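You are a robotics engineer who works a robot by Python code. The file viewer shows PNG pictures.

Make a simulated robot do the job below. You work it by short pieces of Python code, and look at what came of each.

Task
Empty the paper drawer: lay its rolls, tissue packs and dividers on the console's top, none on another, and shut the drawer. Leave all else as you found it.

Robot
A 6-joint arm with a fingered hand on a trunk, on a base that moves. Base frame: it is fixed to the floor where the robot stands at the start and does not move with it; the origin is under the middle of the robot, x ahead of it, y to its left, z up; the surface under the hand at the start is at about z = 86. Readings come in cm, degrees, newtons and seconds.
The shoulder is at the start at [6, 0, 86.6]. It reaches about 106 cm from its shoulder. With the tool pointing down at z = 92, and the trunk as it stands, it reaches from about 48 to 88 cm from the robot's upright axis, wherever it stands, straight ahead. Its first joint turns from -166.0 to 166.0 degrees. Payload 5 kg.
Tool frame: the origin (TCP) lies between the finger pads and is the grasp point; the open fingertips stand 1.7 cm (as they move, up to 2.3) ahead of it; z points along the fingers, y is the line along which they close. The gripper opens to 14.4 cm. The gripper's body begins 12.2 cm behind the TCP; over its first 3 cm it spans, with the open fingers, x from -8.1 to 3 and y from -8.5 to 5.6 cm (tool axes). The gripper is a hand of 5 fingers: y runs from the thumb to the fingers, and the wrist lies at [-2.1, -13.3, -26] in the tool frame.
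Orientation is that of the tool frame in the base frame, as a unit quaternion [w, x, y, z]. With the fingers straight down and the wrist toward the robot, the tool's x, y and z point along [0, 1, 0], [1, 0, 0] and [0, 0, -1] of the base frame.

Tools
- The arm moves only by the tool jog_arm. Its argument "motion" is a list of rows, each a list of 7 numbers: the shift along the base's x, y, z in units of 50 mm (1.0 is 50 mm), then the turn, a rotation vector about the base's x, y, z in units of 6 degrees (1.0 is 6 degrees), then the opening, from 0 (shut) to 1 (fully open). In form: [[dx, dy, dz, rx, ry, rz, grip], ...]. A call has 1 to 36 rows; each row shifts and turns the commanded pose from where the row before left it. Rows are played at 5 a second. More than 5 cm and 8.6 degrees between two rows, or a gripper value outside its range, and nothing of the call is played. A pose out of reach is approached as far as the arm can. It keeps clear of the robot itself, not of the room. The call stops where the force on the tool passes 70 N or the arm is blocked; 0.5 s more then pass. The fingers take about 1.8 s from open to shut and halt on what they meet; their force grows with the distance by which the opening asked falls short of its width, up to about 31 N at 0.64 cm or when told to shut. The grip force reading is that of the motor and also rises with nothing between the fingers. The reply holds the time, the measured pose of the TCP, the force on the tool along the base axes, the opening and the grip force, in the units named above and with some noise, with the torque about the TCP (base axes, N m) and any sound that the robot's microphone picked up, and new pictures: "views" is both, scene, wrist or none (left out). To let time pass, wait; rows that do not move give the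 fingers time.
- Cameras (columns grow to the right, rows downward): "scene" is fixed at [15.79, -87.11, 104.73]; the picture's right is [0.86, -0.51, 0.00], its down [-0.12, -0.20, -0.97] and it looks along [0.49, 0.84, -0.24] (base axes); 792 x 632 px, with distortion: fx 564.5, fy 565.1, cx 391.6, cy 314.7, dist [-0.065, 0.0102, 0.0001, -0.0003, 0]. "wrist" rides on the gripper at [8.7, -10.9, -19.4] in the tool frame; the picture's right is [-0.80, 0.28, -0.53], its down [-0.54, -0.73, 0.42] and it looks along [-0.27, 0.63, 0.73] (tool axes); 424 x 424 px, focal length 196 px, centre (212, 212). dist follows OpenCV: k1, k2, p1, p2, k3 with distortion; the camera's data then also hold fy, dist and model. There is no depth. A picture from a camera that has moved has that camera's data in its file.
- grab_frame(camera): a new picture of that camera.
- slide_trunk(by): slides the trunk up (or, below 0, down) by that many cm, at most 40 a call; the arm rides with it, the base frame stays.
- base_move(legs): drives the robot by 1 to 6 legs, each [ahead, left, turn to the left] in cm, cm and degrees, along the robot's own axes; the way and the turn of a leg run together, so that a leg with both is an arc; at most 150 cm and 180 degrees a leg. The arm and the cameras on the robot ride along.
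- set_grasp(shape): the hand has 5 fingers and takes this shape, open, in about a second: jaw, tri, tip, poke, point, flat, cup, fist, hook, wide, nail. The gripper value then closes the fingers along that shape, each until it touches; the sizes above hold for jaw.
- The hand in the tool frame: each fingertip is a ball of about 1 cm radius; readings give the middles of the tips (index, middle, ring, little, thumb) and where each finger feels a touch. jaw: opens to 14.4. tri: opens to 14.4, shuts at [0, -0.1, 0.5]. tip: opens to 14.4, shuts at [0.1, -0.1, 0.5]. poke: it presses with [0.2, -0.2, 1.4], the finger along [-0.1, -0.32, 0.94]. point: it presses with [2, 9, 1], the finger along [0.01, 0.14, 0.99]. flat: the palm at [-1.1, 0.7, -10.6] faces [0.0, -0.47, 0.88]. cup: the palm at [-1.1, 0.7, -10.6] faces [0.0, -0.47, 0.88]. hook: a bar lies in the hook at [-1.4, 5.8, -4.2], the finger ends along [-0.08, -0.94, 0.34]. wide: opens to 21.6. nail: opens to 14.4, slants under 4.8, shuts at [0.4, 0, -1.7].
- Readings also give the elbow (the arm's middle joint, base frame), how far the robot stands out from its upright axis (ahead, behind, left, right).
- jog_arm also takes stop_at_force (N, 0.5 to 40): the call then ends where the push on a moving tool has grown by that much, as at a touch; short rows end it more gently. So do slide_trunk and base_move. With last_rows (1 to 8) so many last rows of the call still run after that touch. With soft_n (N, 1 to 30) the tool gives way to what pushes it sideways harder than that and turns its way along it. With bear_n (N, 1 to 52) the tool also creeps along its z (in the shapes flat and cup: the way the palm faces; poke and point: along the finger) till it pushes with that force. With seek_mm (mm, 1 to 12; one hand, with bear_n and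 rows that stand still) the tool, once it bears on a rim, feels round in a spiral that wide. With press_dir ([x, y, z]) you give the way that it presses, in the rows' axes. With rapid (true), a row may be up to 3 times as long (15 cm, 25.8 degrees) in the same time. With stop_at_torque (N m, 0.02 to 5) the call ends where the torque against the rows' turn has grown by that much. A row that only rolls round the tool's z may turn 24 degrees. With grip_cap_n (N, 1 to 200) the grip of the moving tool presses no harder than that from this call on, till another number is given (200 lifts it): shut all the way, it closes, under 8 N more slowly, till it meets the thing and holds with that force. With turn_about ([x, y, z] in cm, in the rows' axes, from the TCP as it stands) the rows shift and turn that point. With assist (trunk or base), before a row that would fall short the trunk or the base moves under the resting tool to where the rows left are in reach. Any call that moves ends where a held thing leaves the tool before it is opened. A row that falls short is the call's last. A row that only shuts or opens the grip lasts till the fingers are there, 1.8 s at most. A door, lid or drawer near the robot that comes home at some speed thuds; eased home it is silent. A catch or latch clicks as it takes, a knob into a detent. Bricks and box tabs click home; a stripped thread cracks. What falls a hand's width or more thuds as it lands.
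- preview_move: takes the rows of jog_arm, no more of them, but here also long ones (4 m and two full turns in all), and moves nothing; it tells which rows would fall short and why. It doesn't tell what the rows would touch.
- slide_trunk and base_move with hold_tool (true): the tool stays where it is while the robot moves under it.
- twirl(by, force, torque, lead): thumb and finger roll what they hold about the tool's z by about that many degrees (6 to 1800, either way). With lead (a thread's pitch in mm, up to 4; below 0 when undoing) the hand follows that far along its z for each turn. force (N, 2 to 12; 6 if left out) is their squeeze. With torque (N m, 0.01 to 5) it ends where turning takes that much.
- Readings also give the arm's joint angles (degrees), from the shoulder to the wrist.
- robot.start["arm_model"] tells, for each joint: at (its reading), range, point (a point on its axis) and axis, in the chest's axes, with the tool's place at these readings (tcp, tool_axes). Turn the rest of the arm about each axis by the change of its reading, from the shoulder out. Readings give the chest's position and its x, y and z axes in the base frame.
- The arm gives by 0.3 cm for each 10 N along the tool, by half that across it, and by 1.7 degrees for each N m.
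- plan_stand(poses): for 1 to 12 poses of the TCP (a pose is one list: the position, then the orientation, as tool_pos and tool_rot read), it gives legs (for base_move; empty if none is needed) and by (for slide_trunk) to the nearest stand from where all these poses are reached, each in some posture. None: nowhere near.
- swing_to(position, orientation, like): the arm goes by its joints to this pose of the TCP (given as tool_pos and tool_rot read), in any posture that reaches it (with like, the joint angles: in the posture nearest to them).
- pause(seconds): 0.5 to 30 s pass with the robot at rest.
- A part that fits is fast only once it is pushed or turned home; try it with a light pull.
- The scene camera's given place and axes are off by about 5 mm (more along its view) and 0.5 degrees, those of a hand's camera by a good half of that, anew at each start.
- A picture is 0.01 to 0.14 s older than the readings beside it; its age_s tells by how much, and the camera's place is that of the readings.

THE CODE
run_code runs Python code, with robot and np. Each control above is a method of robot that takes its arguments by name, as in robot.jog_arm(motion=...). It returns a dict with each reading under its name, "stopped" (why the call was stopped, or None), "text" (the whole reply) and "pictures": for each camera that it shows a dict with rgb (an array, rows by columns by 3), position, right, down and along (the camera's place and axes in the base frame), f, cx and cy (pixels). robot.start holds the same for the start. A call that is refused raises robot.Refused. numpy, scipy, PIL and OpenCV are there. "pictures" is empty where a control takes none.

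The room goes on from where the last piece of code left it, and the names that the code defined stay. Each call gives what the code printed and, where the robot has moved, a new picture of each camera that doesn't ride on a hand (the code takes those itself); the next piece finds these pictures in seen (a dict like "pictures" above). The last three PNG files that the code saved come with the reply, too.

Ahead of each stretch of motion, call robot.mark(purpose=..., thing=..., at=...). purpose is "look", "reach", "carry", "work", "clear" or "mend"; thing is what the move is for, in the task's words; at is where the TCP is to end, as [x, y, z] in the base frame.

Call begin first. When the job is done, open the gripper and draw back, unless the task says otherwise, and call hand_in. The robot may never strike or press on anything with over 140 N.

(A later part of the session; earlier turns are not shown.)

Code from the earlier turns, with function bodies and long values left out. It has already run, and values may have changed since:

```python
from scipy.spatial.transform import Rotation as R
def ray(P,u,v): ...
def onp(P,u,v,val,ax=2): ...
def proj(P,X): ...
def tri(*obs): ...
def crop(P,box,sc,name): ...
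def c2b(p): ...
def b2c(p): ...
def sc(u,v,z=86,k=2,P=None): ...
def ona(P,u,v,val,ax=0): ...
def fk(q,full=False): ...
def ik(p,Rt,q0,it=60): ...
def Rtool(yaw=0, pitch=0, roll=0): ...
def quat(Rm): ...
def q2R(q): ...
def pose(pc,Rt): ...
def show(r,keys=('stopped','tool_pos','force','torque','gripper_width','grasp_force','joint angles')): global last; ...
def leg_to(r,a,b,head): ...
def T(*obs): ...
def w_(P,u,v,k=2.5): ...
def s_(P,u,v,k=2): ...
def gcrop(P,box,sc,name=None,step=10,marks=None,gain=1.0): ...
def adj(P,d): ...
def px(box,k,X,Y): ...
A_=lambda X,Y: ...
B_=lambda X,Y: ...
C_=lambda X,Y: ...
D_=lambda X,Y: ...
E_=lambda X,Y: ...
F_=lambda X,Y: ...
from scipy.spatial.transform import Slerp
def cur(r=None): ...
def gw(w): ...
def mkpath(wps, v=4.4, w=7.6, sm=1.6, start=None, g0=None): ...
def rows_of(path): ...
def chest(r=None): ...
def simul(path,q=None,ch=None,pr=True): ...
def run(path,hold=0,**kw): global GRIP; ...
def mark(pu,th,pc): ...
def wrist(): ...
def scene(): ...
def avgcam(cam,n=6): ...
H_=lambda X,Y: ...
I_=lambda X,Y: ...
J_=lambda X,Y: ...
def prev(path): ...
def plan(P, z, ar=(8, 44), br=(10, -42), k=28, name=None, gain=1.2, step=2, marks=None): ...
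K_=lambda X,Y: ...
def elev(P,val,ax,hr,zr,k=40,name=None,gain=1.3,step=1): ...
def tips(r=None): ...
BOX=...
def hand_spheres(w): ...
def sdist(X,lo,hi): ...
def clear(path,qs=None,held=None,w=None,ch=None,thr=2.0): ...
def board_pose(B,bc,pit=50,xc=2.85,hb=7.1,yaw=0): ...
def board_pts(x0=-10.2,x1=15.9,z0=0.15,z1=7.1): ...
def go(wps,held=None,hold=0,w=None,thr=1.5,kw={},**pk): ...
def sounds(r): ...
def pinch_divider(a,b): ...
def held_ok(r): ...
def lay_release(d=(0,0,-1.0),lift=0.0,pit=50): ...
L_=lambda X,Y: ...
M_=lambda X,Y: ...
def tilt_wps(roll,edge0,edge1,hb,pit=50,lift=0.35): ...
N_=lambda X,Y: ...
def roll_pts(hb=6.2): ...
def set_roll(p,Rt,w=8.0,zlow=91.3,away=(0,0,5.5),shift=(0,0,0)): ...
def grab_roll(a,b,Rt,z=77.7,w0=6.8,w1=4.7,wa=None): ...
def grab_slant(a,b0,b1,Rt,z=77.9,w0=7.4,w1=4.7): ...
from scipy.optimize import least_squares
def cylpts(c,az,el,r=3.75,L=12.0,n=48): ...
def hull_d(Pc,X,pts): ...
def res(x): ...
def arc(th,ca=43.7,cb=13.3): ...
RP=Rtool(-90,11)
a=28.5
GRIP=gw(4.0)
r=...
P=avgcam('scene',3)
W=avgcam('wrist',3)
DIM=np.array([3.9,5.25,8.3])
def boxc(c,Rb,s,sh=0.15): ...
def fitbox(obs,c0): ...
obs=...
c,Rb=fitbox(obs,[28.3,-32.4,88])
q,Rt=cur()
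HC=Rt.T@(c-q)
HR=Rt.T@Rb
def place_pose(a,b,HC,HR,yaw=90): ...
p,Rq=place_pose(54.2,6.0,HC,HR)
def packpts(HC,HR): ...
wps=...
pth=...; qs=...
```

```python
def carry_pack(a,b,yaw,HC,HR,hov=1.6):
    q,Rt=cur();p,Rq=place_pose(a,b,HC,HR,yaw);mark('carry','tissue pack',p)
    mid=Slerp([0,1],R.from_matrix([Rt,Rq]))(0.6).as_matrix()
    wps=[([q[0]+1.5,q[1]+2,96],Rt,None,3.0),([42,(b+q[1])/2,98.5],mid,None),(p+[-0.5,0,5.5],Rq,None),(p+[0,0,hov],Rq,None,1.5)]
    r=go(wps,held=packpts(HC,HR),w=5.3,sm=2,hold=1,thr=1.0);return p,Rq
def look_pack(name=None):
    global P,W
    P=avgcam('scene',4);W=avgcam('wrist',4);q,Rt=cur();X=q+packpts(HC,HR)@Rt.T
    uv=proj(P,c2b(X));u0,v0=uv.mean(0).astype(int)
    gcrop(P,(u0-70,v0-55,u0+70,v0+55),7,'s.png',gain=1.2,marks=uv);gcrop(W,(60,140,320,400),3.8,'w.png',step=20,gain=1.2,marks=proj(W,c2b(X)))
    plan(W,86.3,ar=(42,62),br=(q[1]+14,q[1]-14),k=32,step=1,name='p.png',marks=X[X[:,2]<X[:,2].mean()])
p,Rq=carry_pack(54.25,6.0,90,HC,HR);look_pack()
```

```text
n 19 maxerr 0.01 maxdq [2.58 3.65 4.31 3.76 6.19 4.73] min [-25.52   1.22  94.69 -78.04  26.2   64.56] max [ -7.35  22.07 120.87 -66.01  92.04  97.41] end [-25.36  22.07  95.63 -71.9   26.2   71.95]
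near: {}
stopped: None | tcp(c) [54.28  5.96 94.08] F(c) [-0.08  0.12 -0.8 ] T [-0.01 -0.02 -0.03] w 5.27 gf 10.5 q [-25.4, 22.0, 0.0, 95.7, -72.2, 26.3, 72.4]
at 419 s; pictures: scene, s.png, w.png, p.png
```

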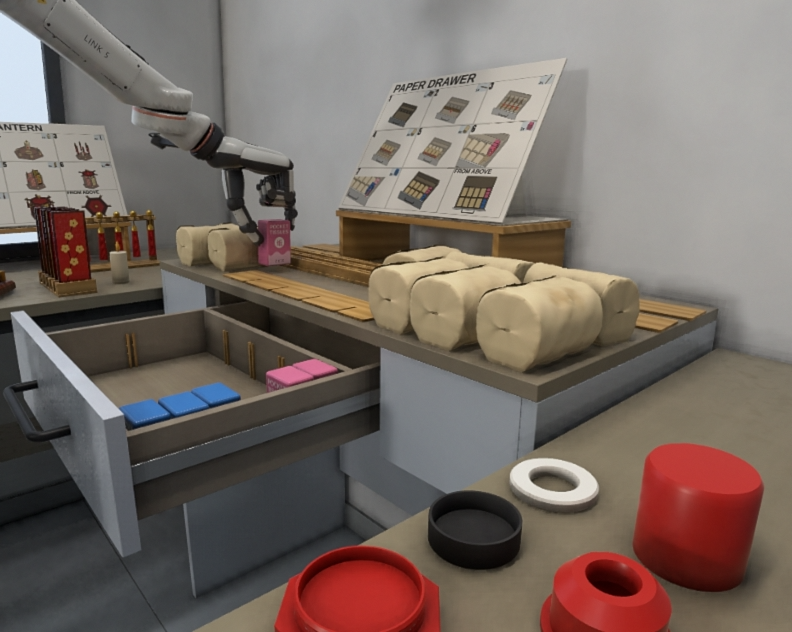

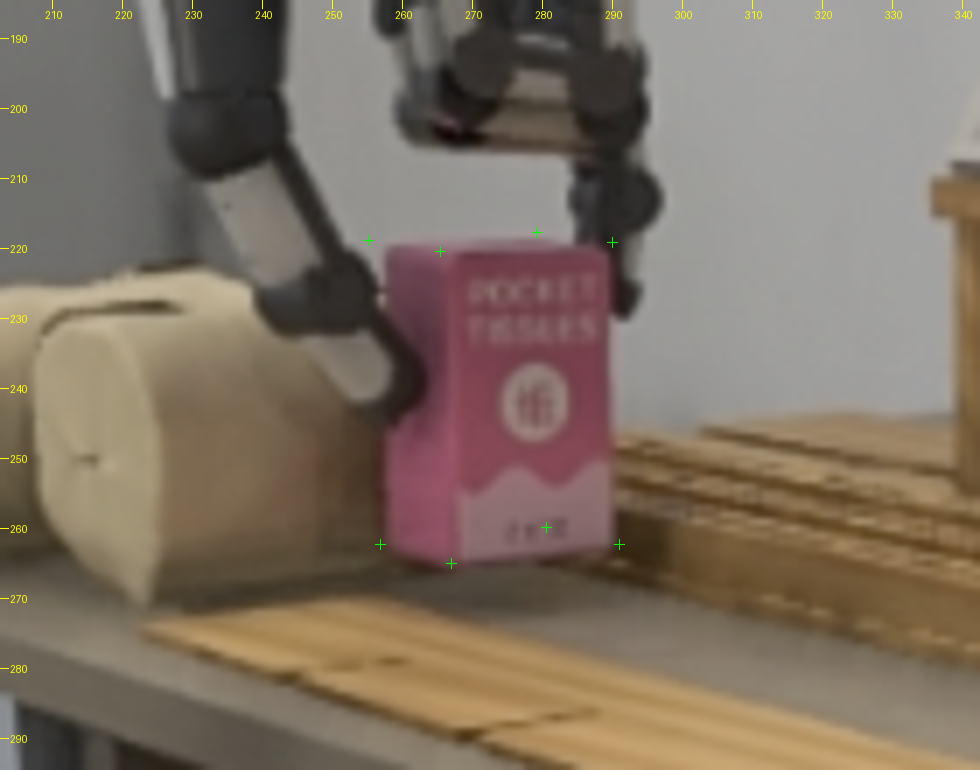

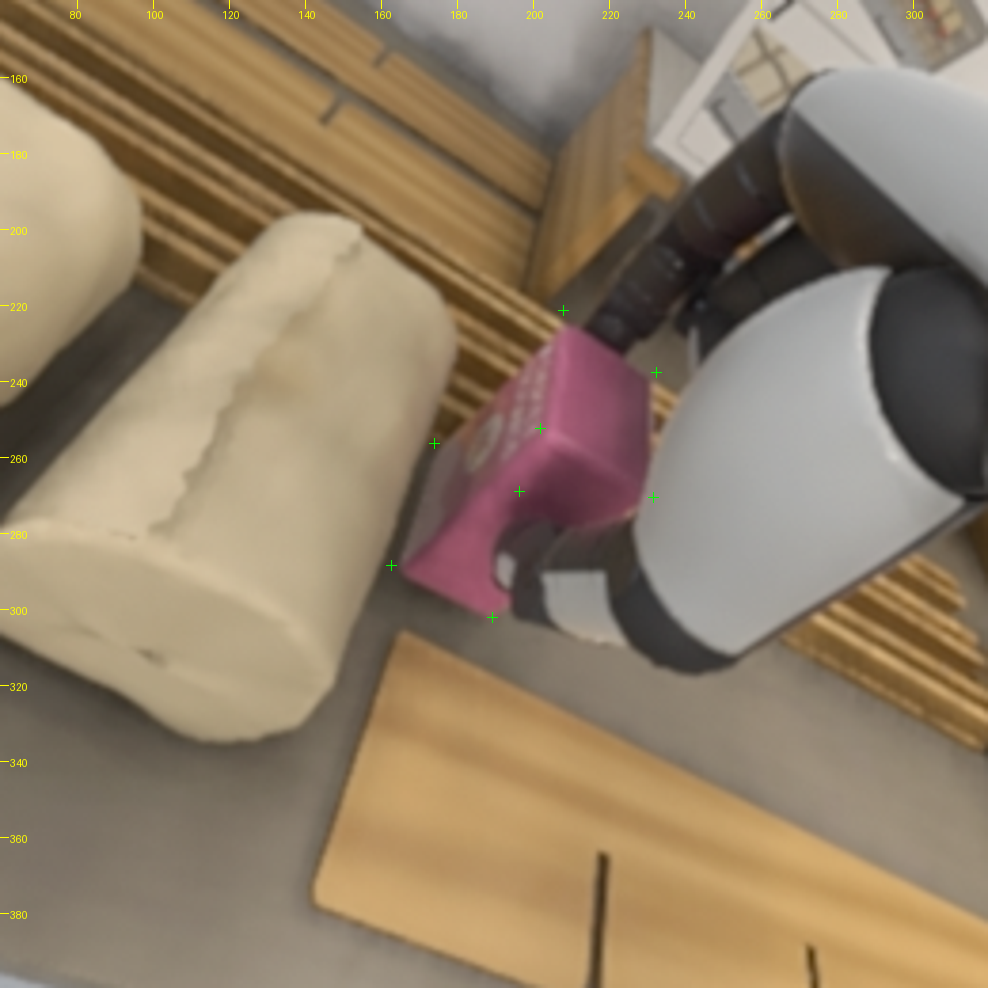

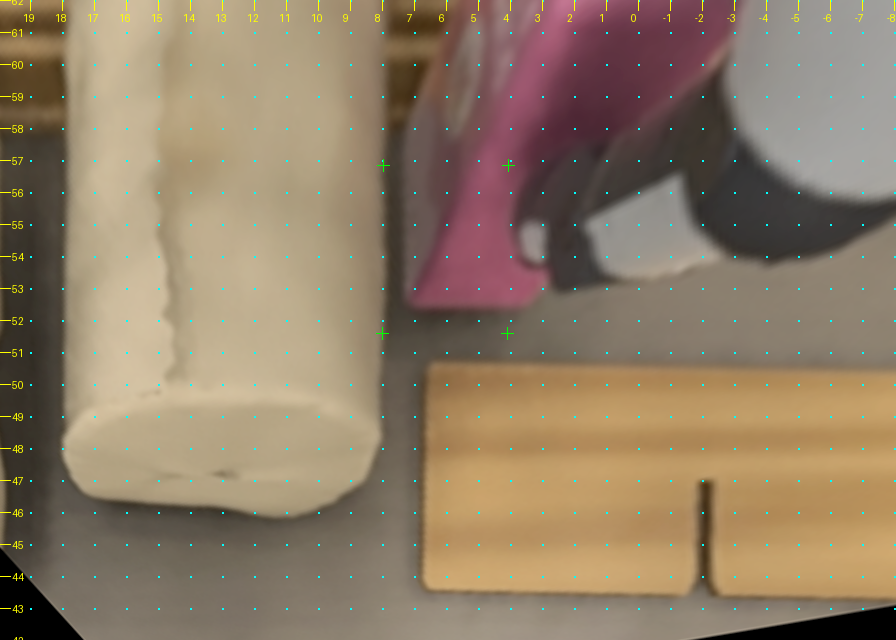

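```python
def set_pack(p,Rq):
    r=run(mkpath([(p+[0,0,-0.25],Rq,None,0.3)],sm=0.3),stop_at_force=2)
    q,_=cur();up=np.array([-1.5,0,6]);mark('clear','tissue pack',q+up)
    global GRIP
    r=robot.jog_arm(motion=[[0,0,0,0,0,0,gw(7.8)]]);GRIP=gw(7.8)
    return q
def to_pack(a,Rp,q,Rq,b=-33.8):
    mark('reach','tissue pack',[a,b,78.7])
    mid=Slerp([0,1],R.from_matrix([Rq,Rp]))(0.45).as_matrix()
    wps=[(q+[0,0,3.0],Rq,None,1.5),(q+[-2,0,6],Rq,gw(8.2),3),([min(a+8,40),(q[1]+b)/2,96],mid,None),([a,b+0.5,88],Rp,None),([a,b,84.5],Rp,None,2)]
    return go(wps,sm=2,w=8.2)
q=set_pack(p,Rq);BOX['pack1']=([51.6,4,86],[56.9,8,94.45])
r=to_pack(32.6,RP,q,Rq)
P=avgcam('scene',4);W=avgcam('wrist',4)
gcrop(P,(180,190,400,420),4,'s.png',gain=1.2)
plan(W,80.95,ar=(20,42),br=(-24,-42),k=34,name='p.png',step=1);print(tips()[[0,4]])
```

```text
stopped: stopped in row 7: the force on the tool changed by as much as was asked; the commanded pose now lies on the row's line, as far along as the tool got | tcp(c) [54.23  5.98 92.56] F(c) [ 0.75 -0.35  1.5 ] T [0.02 0.03 0.01] w 5.24 gf 10.1 q [-25.4, 23.1, 0.0, 96.4, -75.7, 25.6, 76.7]
n 19 maxerr 0.01 maxdq [3.17 3.61 4.6  4.17 5.96 5.7 ] min [-26.35   2.73  95.16 -79.25  25.77  65.66] max [ -5.11  23.19 117.47 -66.98  81.56 103.49] end [ -5.11  16.26 115.32 -75.97  78.88 103.49]
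near: {'pack1': (1.1, 'h7', 2)}
stopped: None | tcp(c) [ 32.57 -33.76  84.51] F(c) [-0.2   0.04  0.  ] T [-0.02  0.    0.03] w 7.96 gf 0.0 q [-5.1, 16.0, 0.0, 115.6, -76.1, 78.6, 103.4]
[[ 32.57 -38.74  84.97]
 [ 32.56 -28.75  83.1 ]]
at 427 s; pictures: scene, s.png, p.png
```

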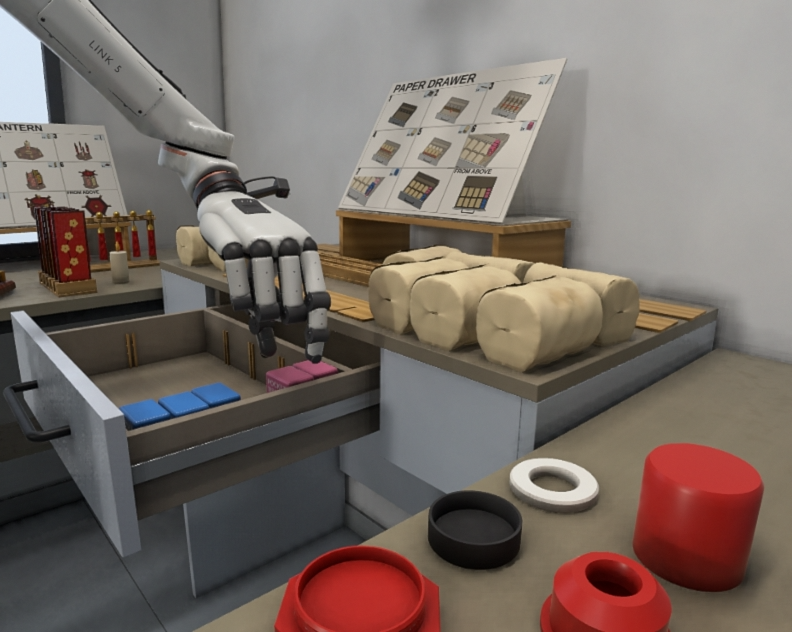

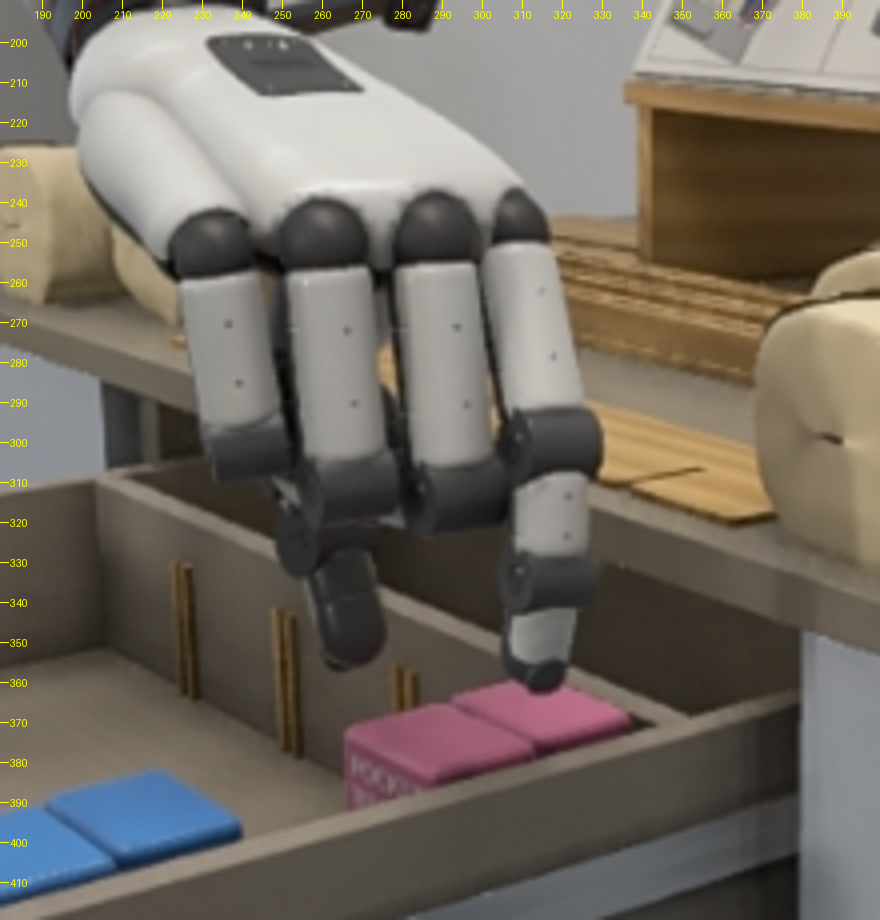

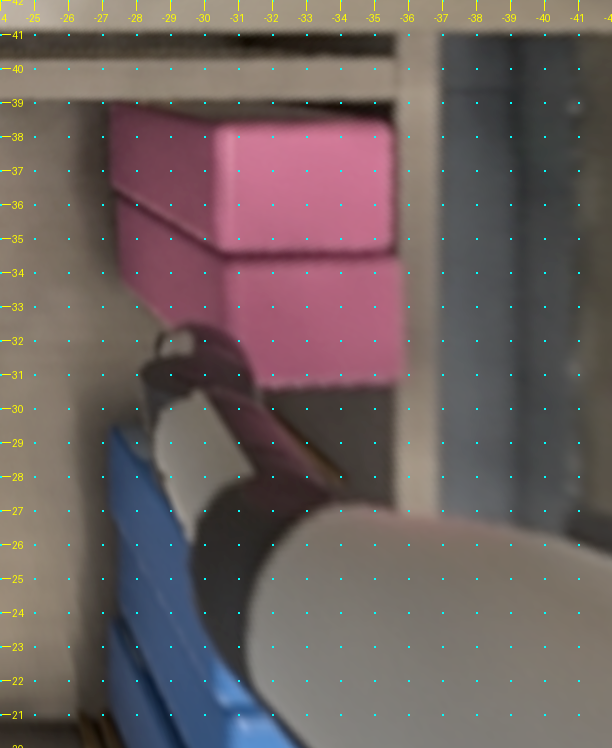

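```python
def touch(r): return [l for l in r['text'].split('\n') if l.startswith('touch')]
def pick_pack(a,Rp,b=-33.8,z0=78.7,z1=81.75,da=-0.2):
    global GRIP,P,W
    r=run(mkpath([([a,b,82.5],Rp,gw(8.2),1.0),([a,b,z0],Rp,None,0.5)],sm=0.6),stop_at_force=6)
    assert not r['stopped']
    mark('work','tissue pack',[a,-33.3,z1])
    r=robot.jog_arm(motion=[[0,0,0,0,0,0,gw(4.0)]]*2,grip_cap_n=8);GRIP=gw(4.0);show(r);print(tips()[[0,4]],touch(r))
    q,_=cur()
    r=run(mkpath([([a,-34.0,q[2]+0.15],Rp,None,0.3),([a,-34.0,z1],Rp,None,0.35)],sm=0.5),hold=1);print(tips()[[0,4]],touch(r))
    assert not r['stopped'] and r['gripper_width']>4.6
    mark('carry','tissue pack',[54,0,92])
    r=run(mkpath([([a,-33.3,z1+0.15],Rp,None,0.25),([a+da,-33.0,84],Rp,None,0.7),([a+da,-32.5,90],Rp,None,2.0)],sm=0.8),grip_cap_n=10);print(tips()[[0,4]],touch(r))
    P=avgcam('scene',3);W=avgcam('wrist',3);q,Rt=cur();X=q+packpts(HC,HR)@Rt.T
    uv=proj(P,c2b(X));u0,v0=uv.mean(0).astype(int)
    gcrop(P,(max(0,u0-70),v0-70,u0+70,v0+70),7,'s.png',gain=1.2,marks=uv);gcrop(W,(140,200,260,320),8,'w.png',step=10,gain=1.2,marks=proj(W,c2b(X)))
    return r
r=pick_pack(32.6,RP)
```

```text
stopped: None | tcp(c) [ 32.74 -33.89  78.69] F(c) [ 0.29  0.45 -0.1 ] T [ 0.   -0.03 -0.02] w 7.96 gf 0.0 q [-4.9, 22.6, 0.0, 116.4, -77.1, 73.6, 112.1]
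stopped: None | tcp(c) [ 32.72 -33.91  78.72] F(c) [-0.83  0.47  0.1 ] T [ 0.05 -0.02  0.01] w 5.96 gf 7.9 q [-4.8, 22.6, 0.0, 116.4, -77.0, 73.5, 111.9]
[[ 32.74 -37.77  78.93]
 [ 32.62 -29.66  77.49]] ['touch: [[0.06, 3.06, 0.45], -, -, -, [0.08, -3.53, 0.53]]']
stopped: None | tcp(c) [ 32.59 -33.82  81.72] F(c) [ 0.42  6.34 -0.6 ] T [ 0.08 -0.01  0.02] w 5.35 gf 8.0 q [-5.0, 18.9, 0.0, 116.4, -76.6, 76.0, 108.1]
[[ 32.52 -36.88  81.88]
 [ 32.48 -29.58  80.48]] ['touch: [[-0.01, 2.2, 0.26], -, -, -, [-0.01, -3.49, 0.8]]']
stopped: None | tcp(c) [ 32.55 -32.69  90.09] F(c) [-0.39 -0.94 -0.2 ] T [-0.02  0.01  0.01] w 5.32 gf 10.4 q [-6.4, 11.4, 0.0, 112.7, -75.7, 85.8, 95.1]
[[ 32.57 -35.9   90.17]
 [ 32.56 -28.74  88.96]] ['touch: [[-0.01, 2.48, 0.18], -, -, -, [0.02, -3.23, 0.73]]']
at 442 s; pictures: scene, s.png, w.png
```

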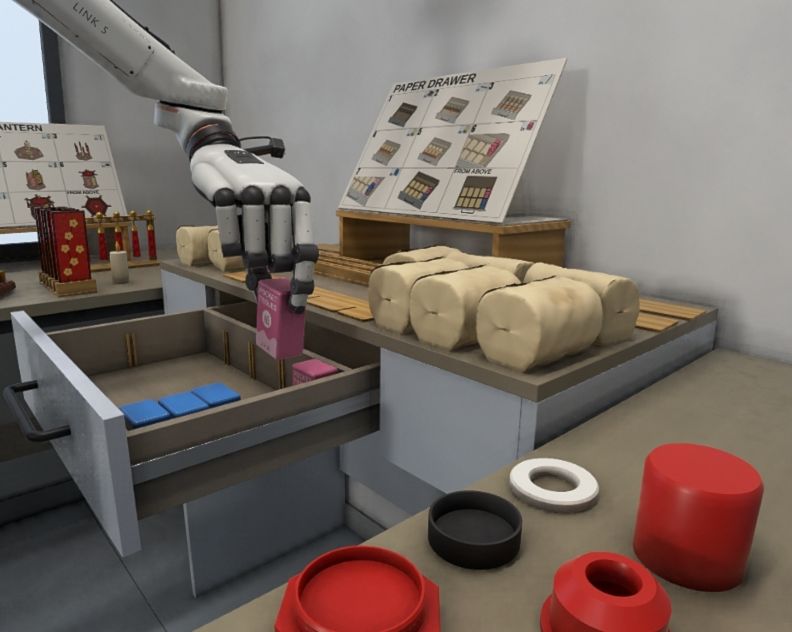

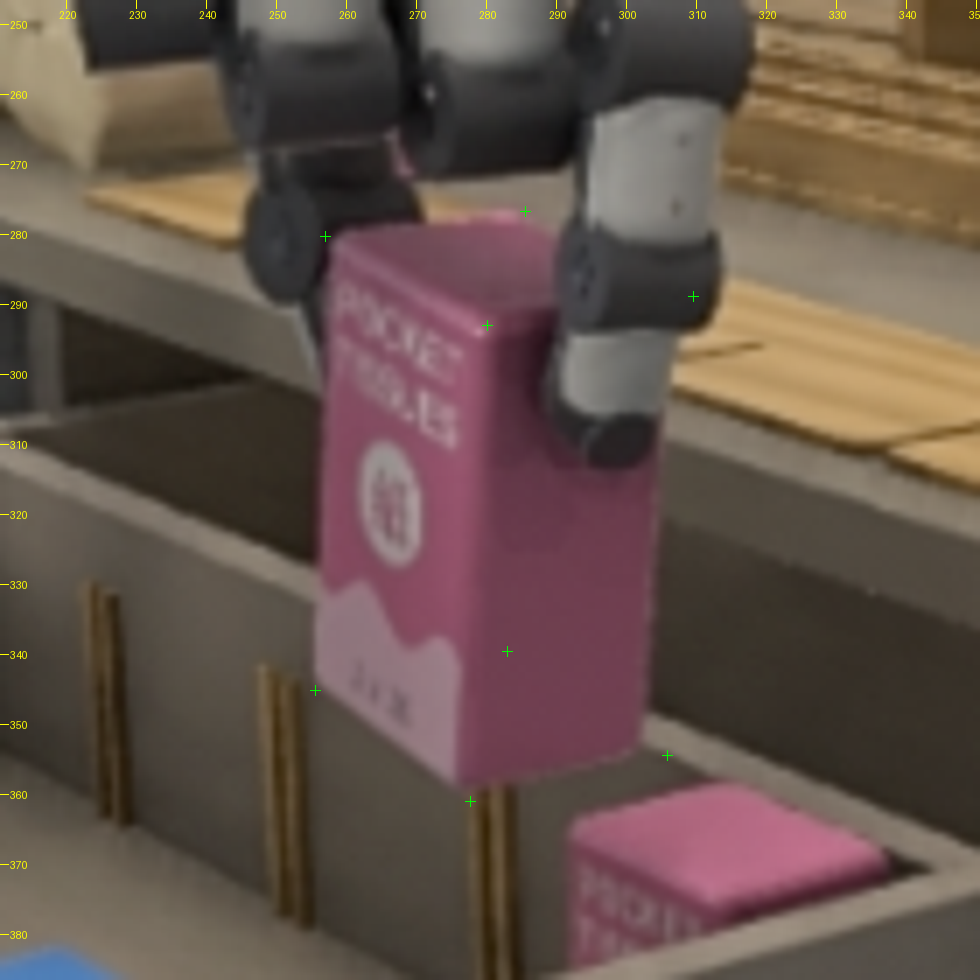

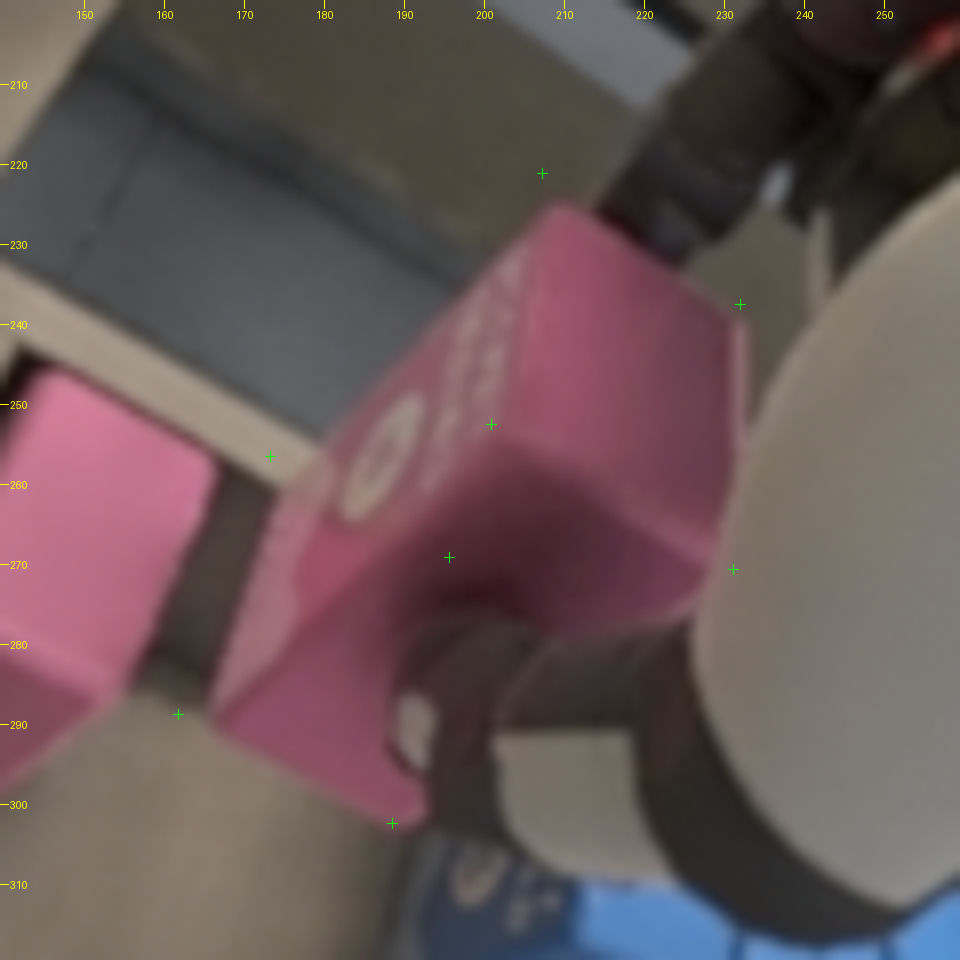

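```python
def refit(sp,wp):
    global HC,HR
    S=[(-1,1,1),(-1,-1,1),(1,1,1),(-1,1,-1),(-1,-1,-1),(1,-1,-1)];Wc=[(1,-1,1),(1,1,1),(1,1,-1),(-1,1,-1)]
    q,Rt=cur();c,Rb=fitbox([(P,s,u) for s,u in zip(S,sp) if u]+[(W,s,u) for s,u in zip(Wc,wp) if u],q+[0,0,-2]);HC=Rt.T@(c-q);HR=Rt.T@Rb;print(HC)
refit([(258.5,280),(279,293.5),(284,277),(256,344),(276,358.5),(302,353)],[(209,225.5),(203.5,255),(166,289),(191,302)])
p,Rq=carry_pack(54.15,0.5,90,HC,HR);look_pack()
```

```text
fit [ 32.38 -32.27  87.97] [ 7.4  0.9 -0.2] rms 0.64
[-0.16 -0.81  2.  ]
n 19 maxerr 0.01 maxdq [2.07 3.47 3.83 4.47 6.51 5.35] min [-20.15   0.92  99.13 -77.05  20.04  63.05] max [ -6.31  19.1  114.93 -63.38  92.41  94.99] end [-19.97  19.1  100.08 -71.44  20.04  72.48]
near: {}
stopped: None | tcp(c) [54.14  0.93 94.05] F(c) [ 0.21  0.57 -0.7 ] T [-0.01  0.    0.02] w 5.28 gf 10.4 q [-20.1, 18.9, 0.0, 100.5, -72.2, 19.7, 73.7]
at 446 s; pictures: scene, s.png, w.png, p.png
```

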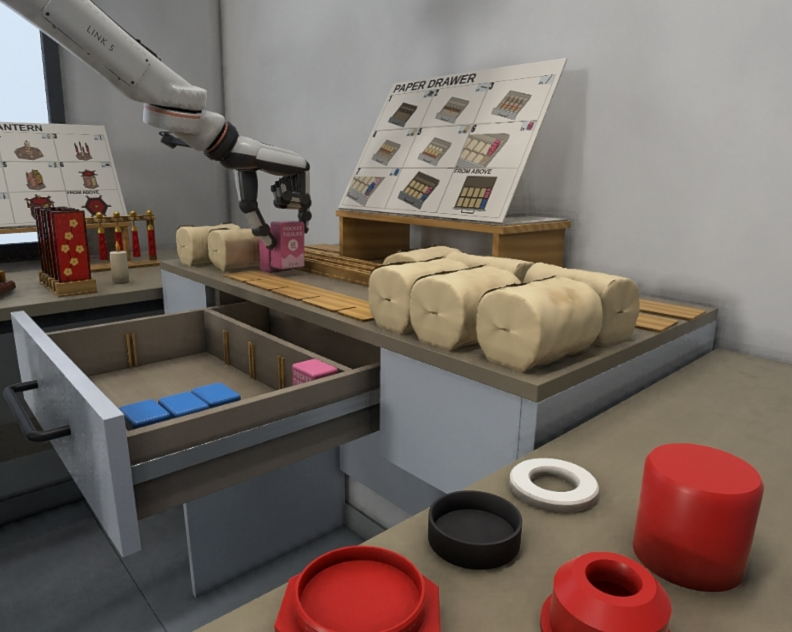

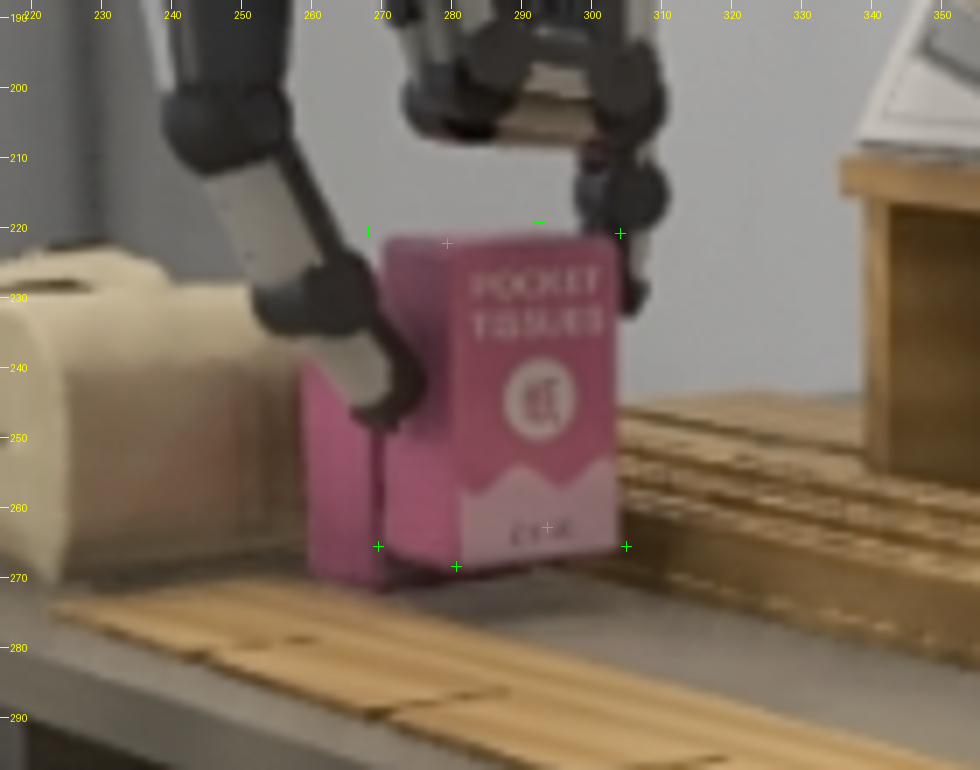

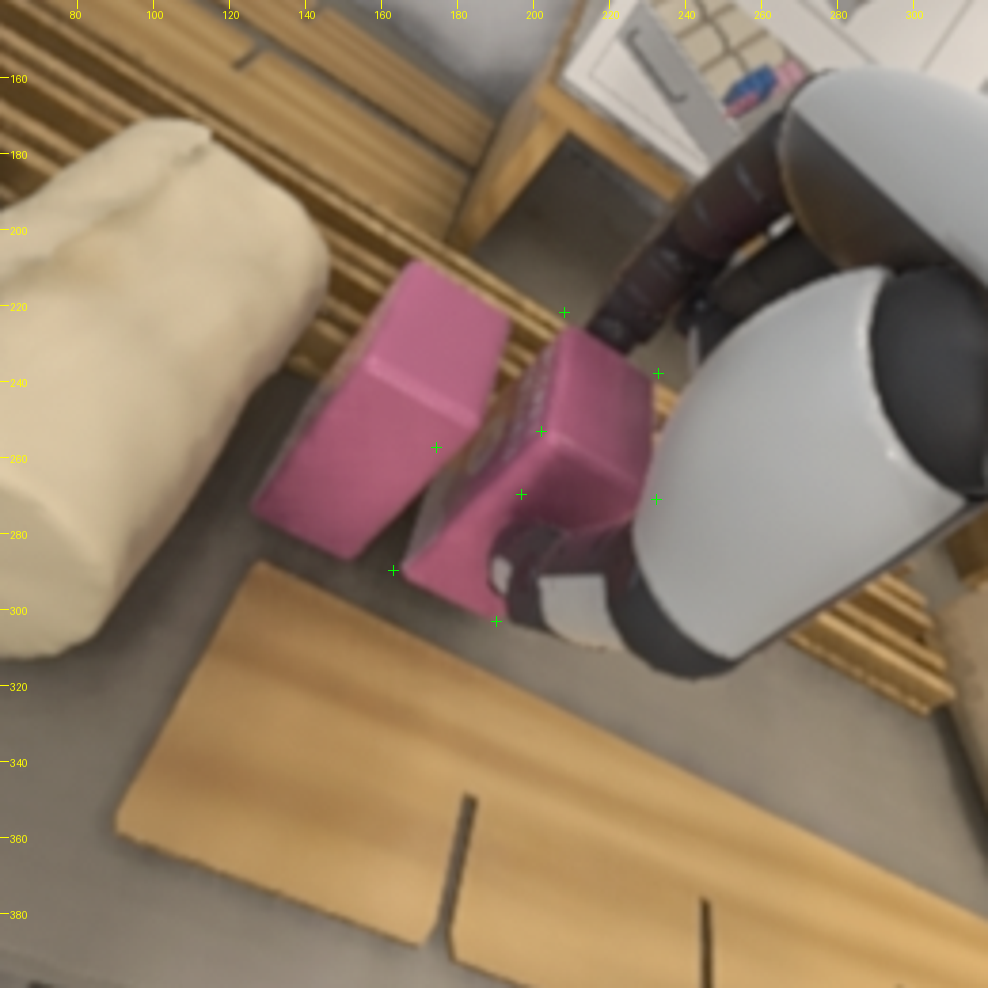

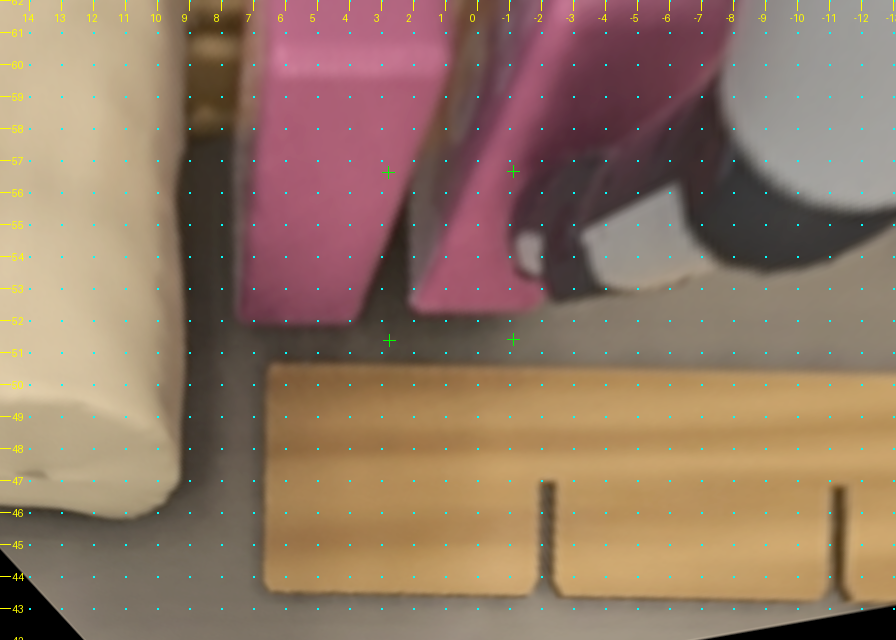

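```python
q=set_pack(p,Rq);BOX['pack2']=([51.5,-1.5,86],[56.8,2.5,94.45])
r=to_pack(36.45,RP,q,Rq)
P=avgcam('scene',4);W=avgcam('wrist',4)
gcrop(P,(180,190,400,420),4,'s.png',gain=1.2)
plan(W,80.95,ar=(22,44),br=(-24,-42),k=34,name='p.png',step=1);print(tips()[[0,4]])
```

```text
stopped: stopped in row 6: the force on the tool changed by as much as was asked; the commanded pose now lies on the row's line, as far along as the tool got | tcp(c) [54.2   0.61 92.71] F(c) [ 0.3  -0.57 -0.9 ] T [-0.   -0.01  0.02] w 4.83 gf 9.9 q [-20.0, 19.7, 0.0, 101.5, -78.5, 19.2, 80.1]
n 19 maxerr 0.01 maxdq [2.59 3.46 4.07 5.59 6.41 6.52] min [-21.11   1.48  99.95 -78.97  19.57  63.42] max [ -4.69  21.29 118.25 -63.77  82.38 100.76] end [ -4.69  21.29 107.96 -75.9   80.3  100.76]
near: {'pack2': (1.0, 'h7', 0)}
stopped: None | tcp(c) [ 36.62 -33.92  84.49] F(c) [ 0.06 -0.22  0.1 ] T [-0.01  0.    0.03] w 8.15 gf 0.0 q [-4.4, 21.3, 0.0, 107.9, -75.9, 79.8, 100.8]
[[ 36.58 -38.99  84.88]
 [ 36.58 -28.9   83.01]]
at 455 s; pictures: scene, s.png, p.png
```

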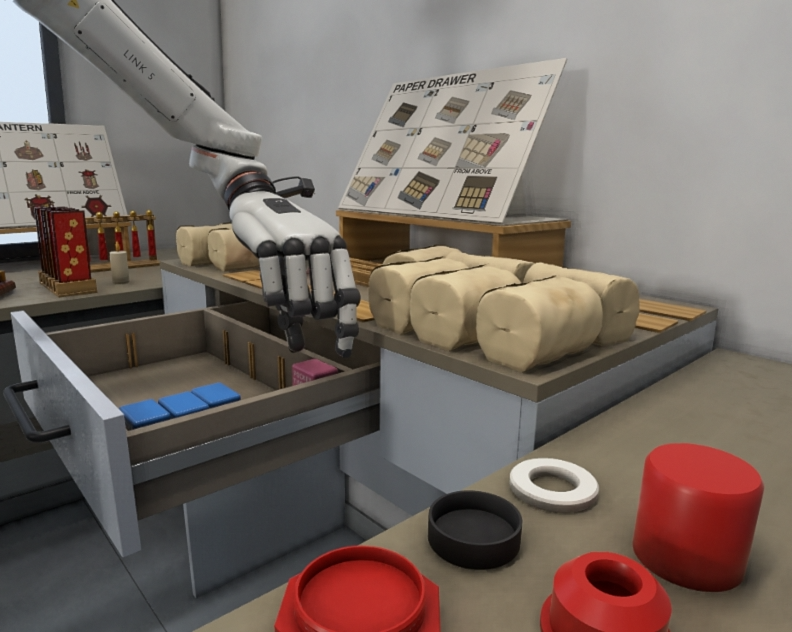

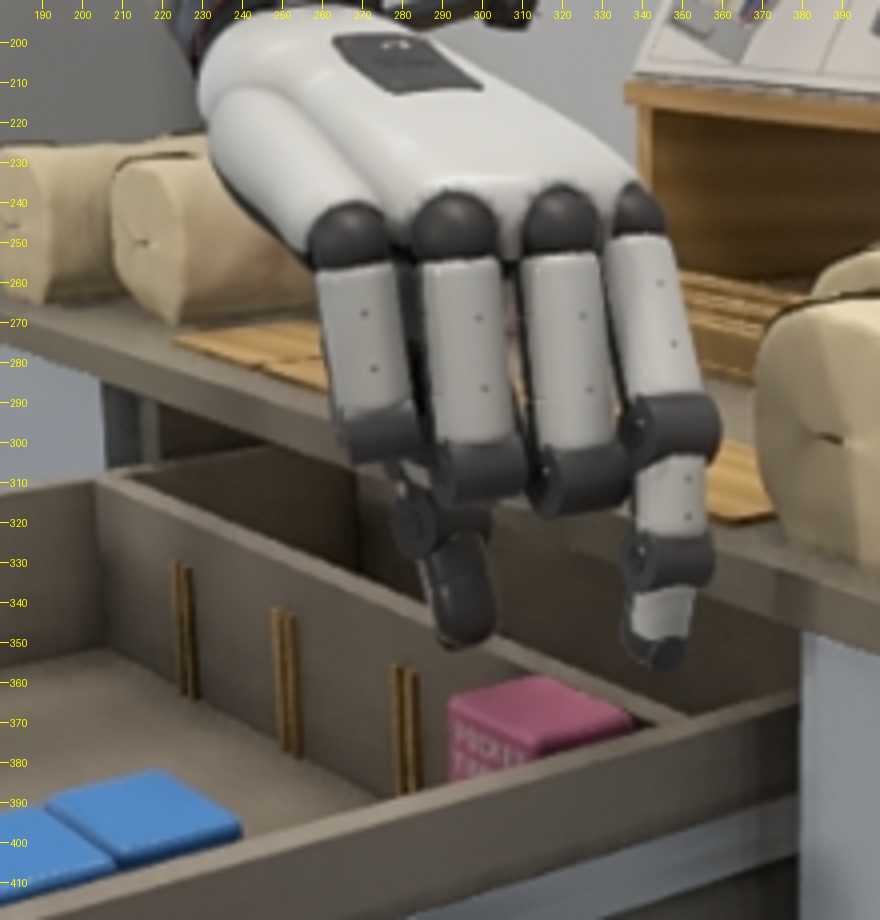

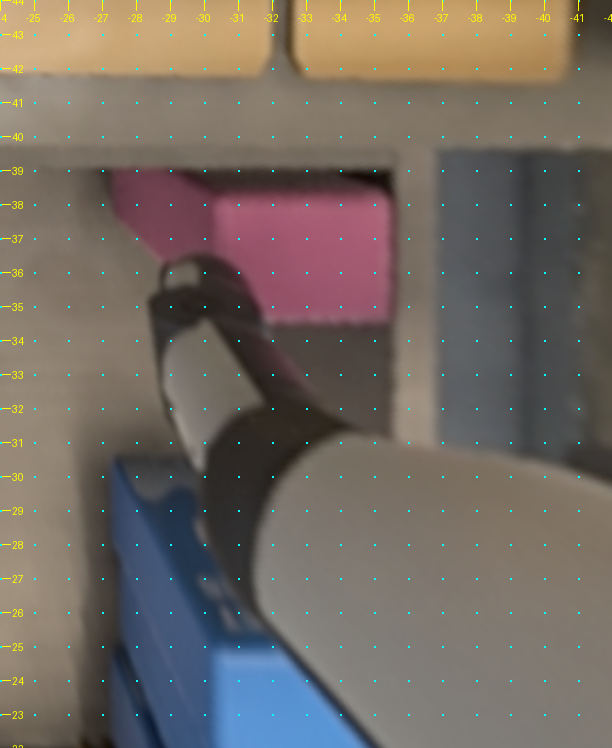

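```python
r=pick_pack(36.4,RP,b=-33.7,da=-0.6)
gcrop(P,(200,190,400,330),5,'p.png',gain=1.2);gcrop(W,(0,0,424,424),2.2,'w2.png',step=20,gain=1.2)
```

```text
stopped: None | tcp(c) [ 36.21 -33.65  78.63] F(c) [ 0.2  -0.55  1.  ] T [0.03 0.03 0.01] w 8.15 gf 0.1 q [-4.8, 26.5, 0.0, 110.0, -76.7, 74.9, 109.2]
stopped: None | tcp(c) [ 36.23 -33.7   78.67] F(c) [-0.01 -2.65  0.4 ] T [ 0.04  0.   -0.01] w 5.82 gf 7.5 q [-4.7, 26.5, 0.0, 109.9, -76.7, 74.8, 109.1]
[[ 36.25 -37.73  78.91]
 [ 36.22 -29.69  77.54]] ['touch: [[-0.02, 3.28, 0.43], -, -, -, [-0.09, -3.23, 0.66]]']
stopped: None | tcp(c) [ 36.46 -33.82  81.66] F(c) [ 0.36  6.55 -0.9 ] T [ 0.08 -0.02 -0.06] w 5.38 gf 8.2 q [-4.7, 24.0, 0.0, 108.5, -76.3, 78.3, 104.4]
[[ 36.51 -36.97  81.78]
 [ 36.54 -29.63  80.3 ]] ['touch: [[0.04, 2.31, 0.24], -, -, -, [-0.05, -3.52, 0.8]]']
stopped: None | tcp(c) [ 35.68 -32.56  90.02] F(c) [ 0.14 -0.33 -0.5 ] T [-0.04 -0.02  0.03] w 5.38 gf 10.0 q [-6.2, 16.0, 0.0, 106.8, -76.1, 86.8, 93.5]
[[ 35.8  -35.78  90.28]
 [ 35.59 -28.75  88.88]] ['touch: [[0.1, 2.53, 0.18], -, -, -, [-0.02, -3.12, 0.73]]']
at 469 s; pictures: scene, w.png, p.png, w2.png
```

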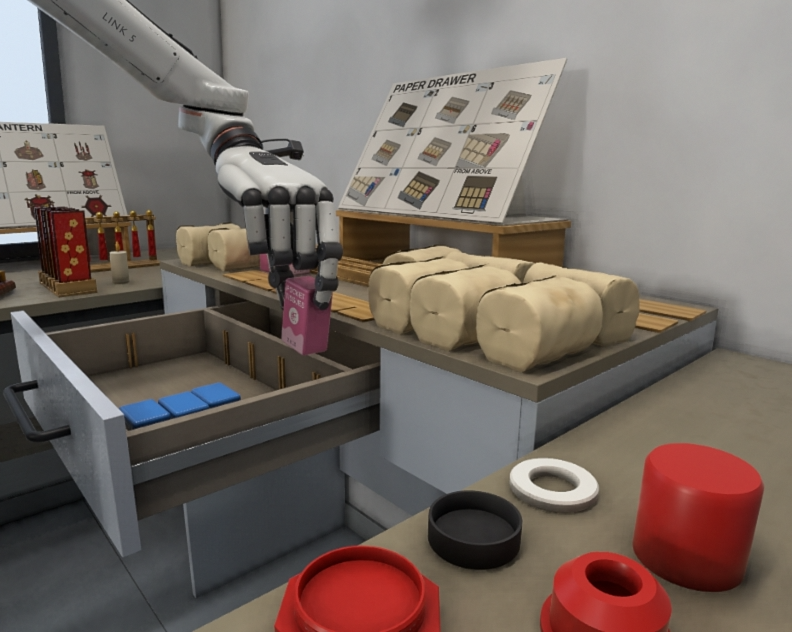

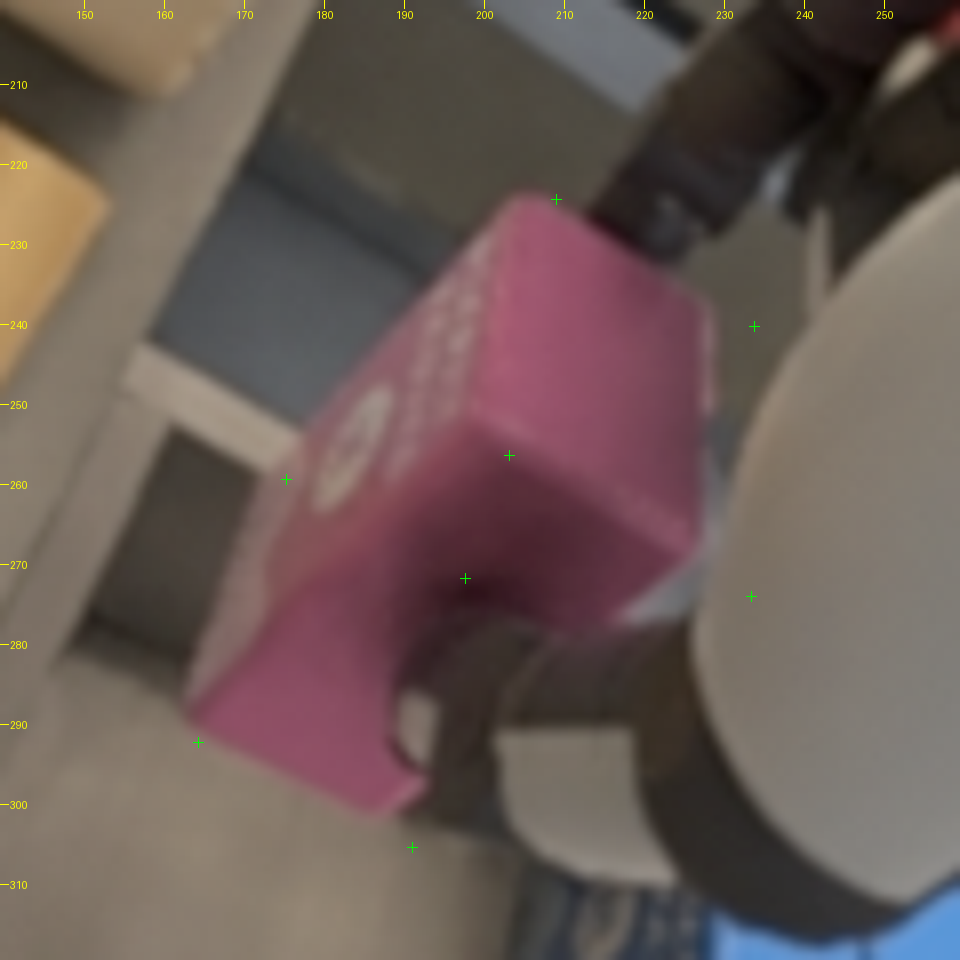

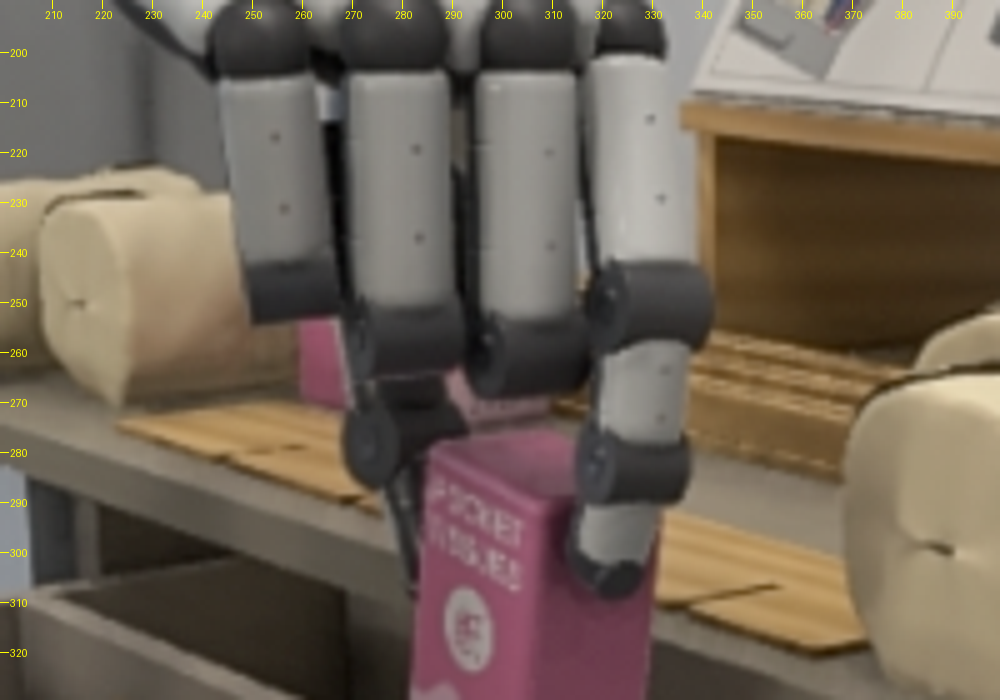

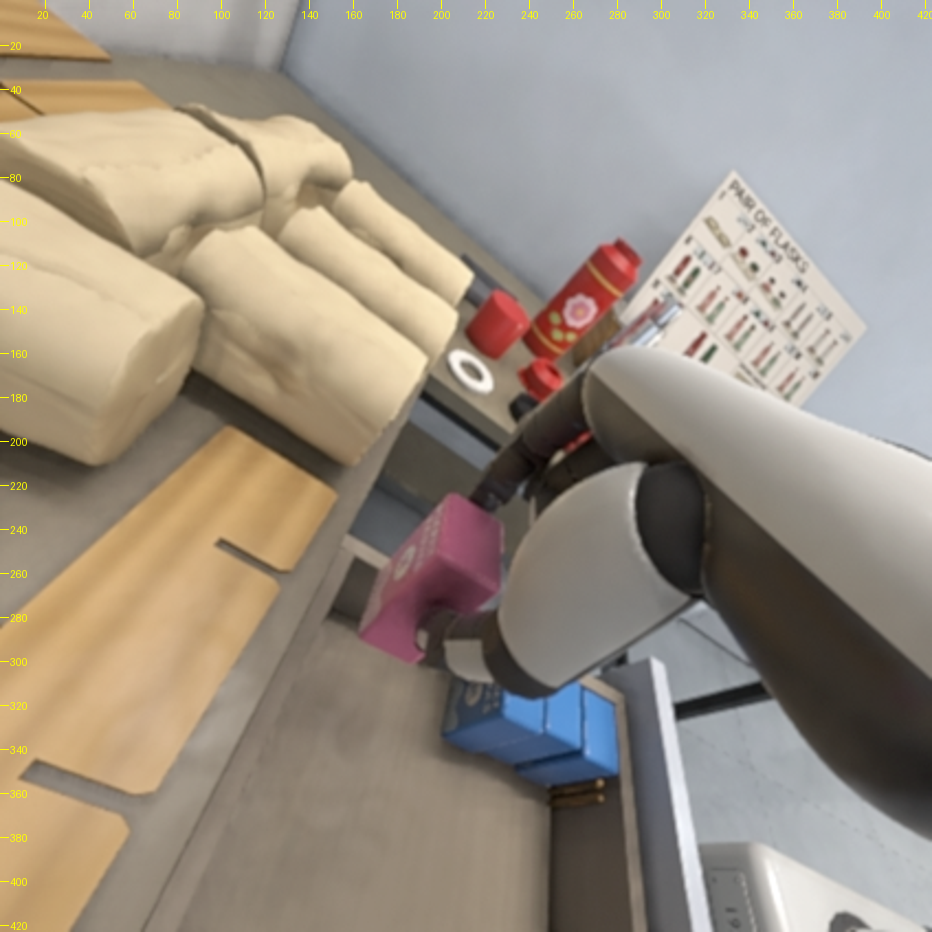

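```python
gcrop(P,(250,250,360,370),8,'s.png',gain=1.2)
```

```text
at 469 s; pictures: s.png
```

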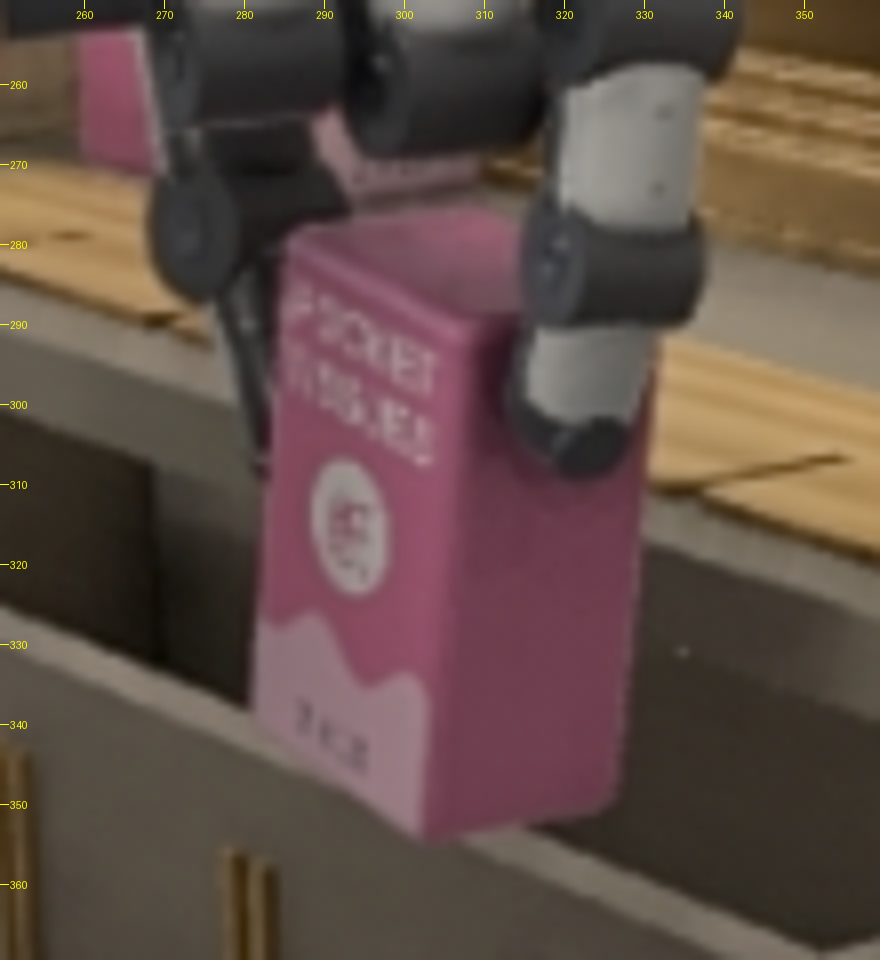

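```python
refit([(286,278.5),(307.5,290),(310,275.8),(281,339.5),(302.5,354.5),(326,350)],[(204.5,224),(199,251.5),(163,289),(186.5,301)])
p,Rq=carry_pack(54.1,-5.1,87,HC,HR);look_pack()
```

```text
fit [ 36.07 -32.34  87.75] [ 8.4  1.8 -0.6] rms 0.5
[ 0.4  -0.66  2.18]
n 19 maxerr 0.02 maxdq [1.65 3.01 3.09 5.68 7.09 6.25] min [-15.43   0.24 101.32 -80.28  15.3   69.43] max [ -6.43  16.09 116.11 -68.07  93.22  93.6 ] end [-14.39  15.71 105.4  -80.28  15.3   82.7 ]
near: {}
stopped: None | tcp(c) [54.   -5.57 94.11] F(c) [ 0.83 -0.98  0.5 ] T [-0.01  0.02  0.02] w 5.11 gf 10.1 q [-14.1, 15.6, 0.0, 105.0, -76.8, 15.3, 79.6]
at 473 s; pictures: scene, s.png, w.png, p.png
```

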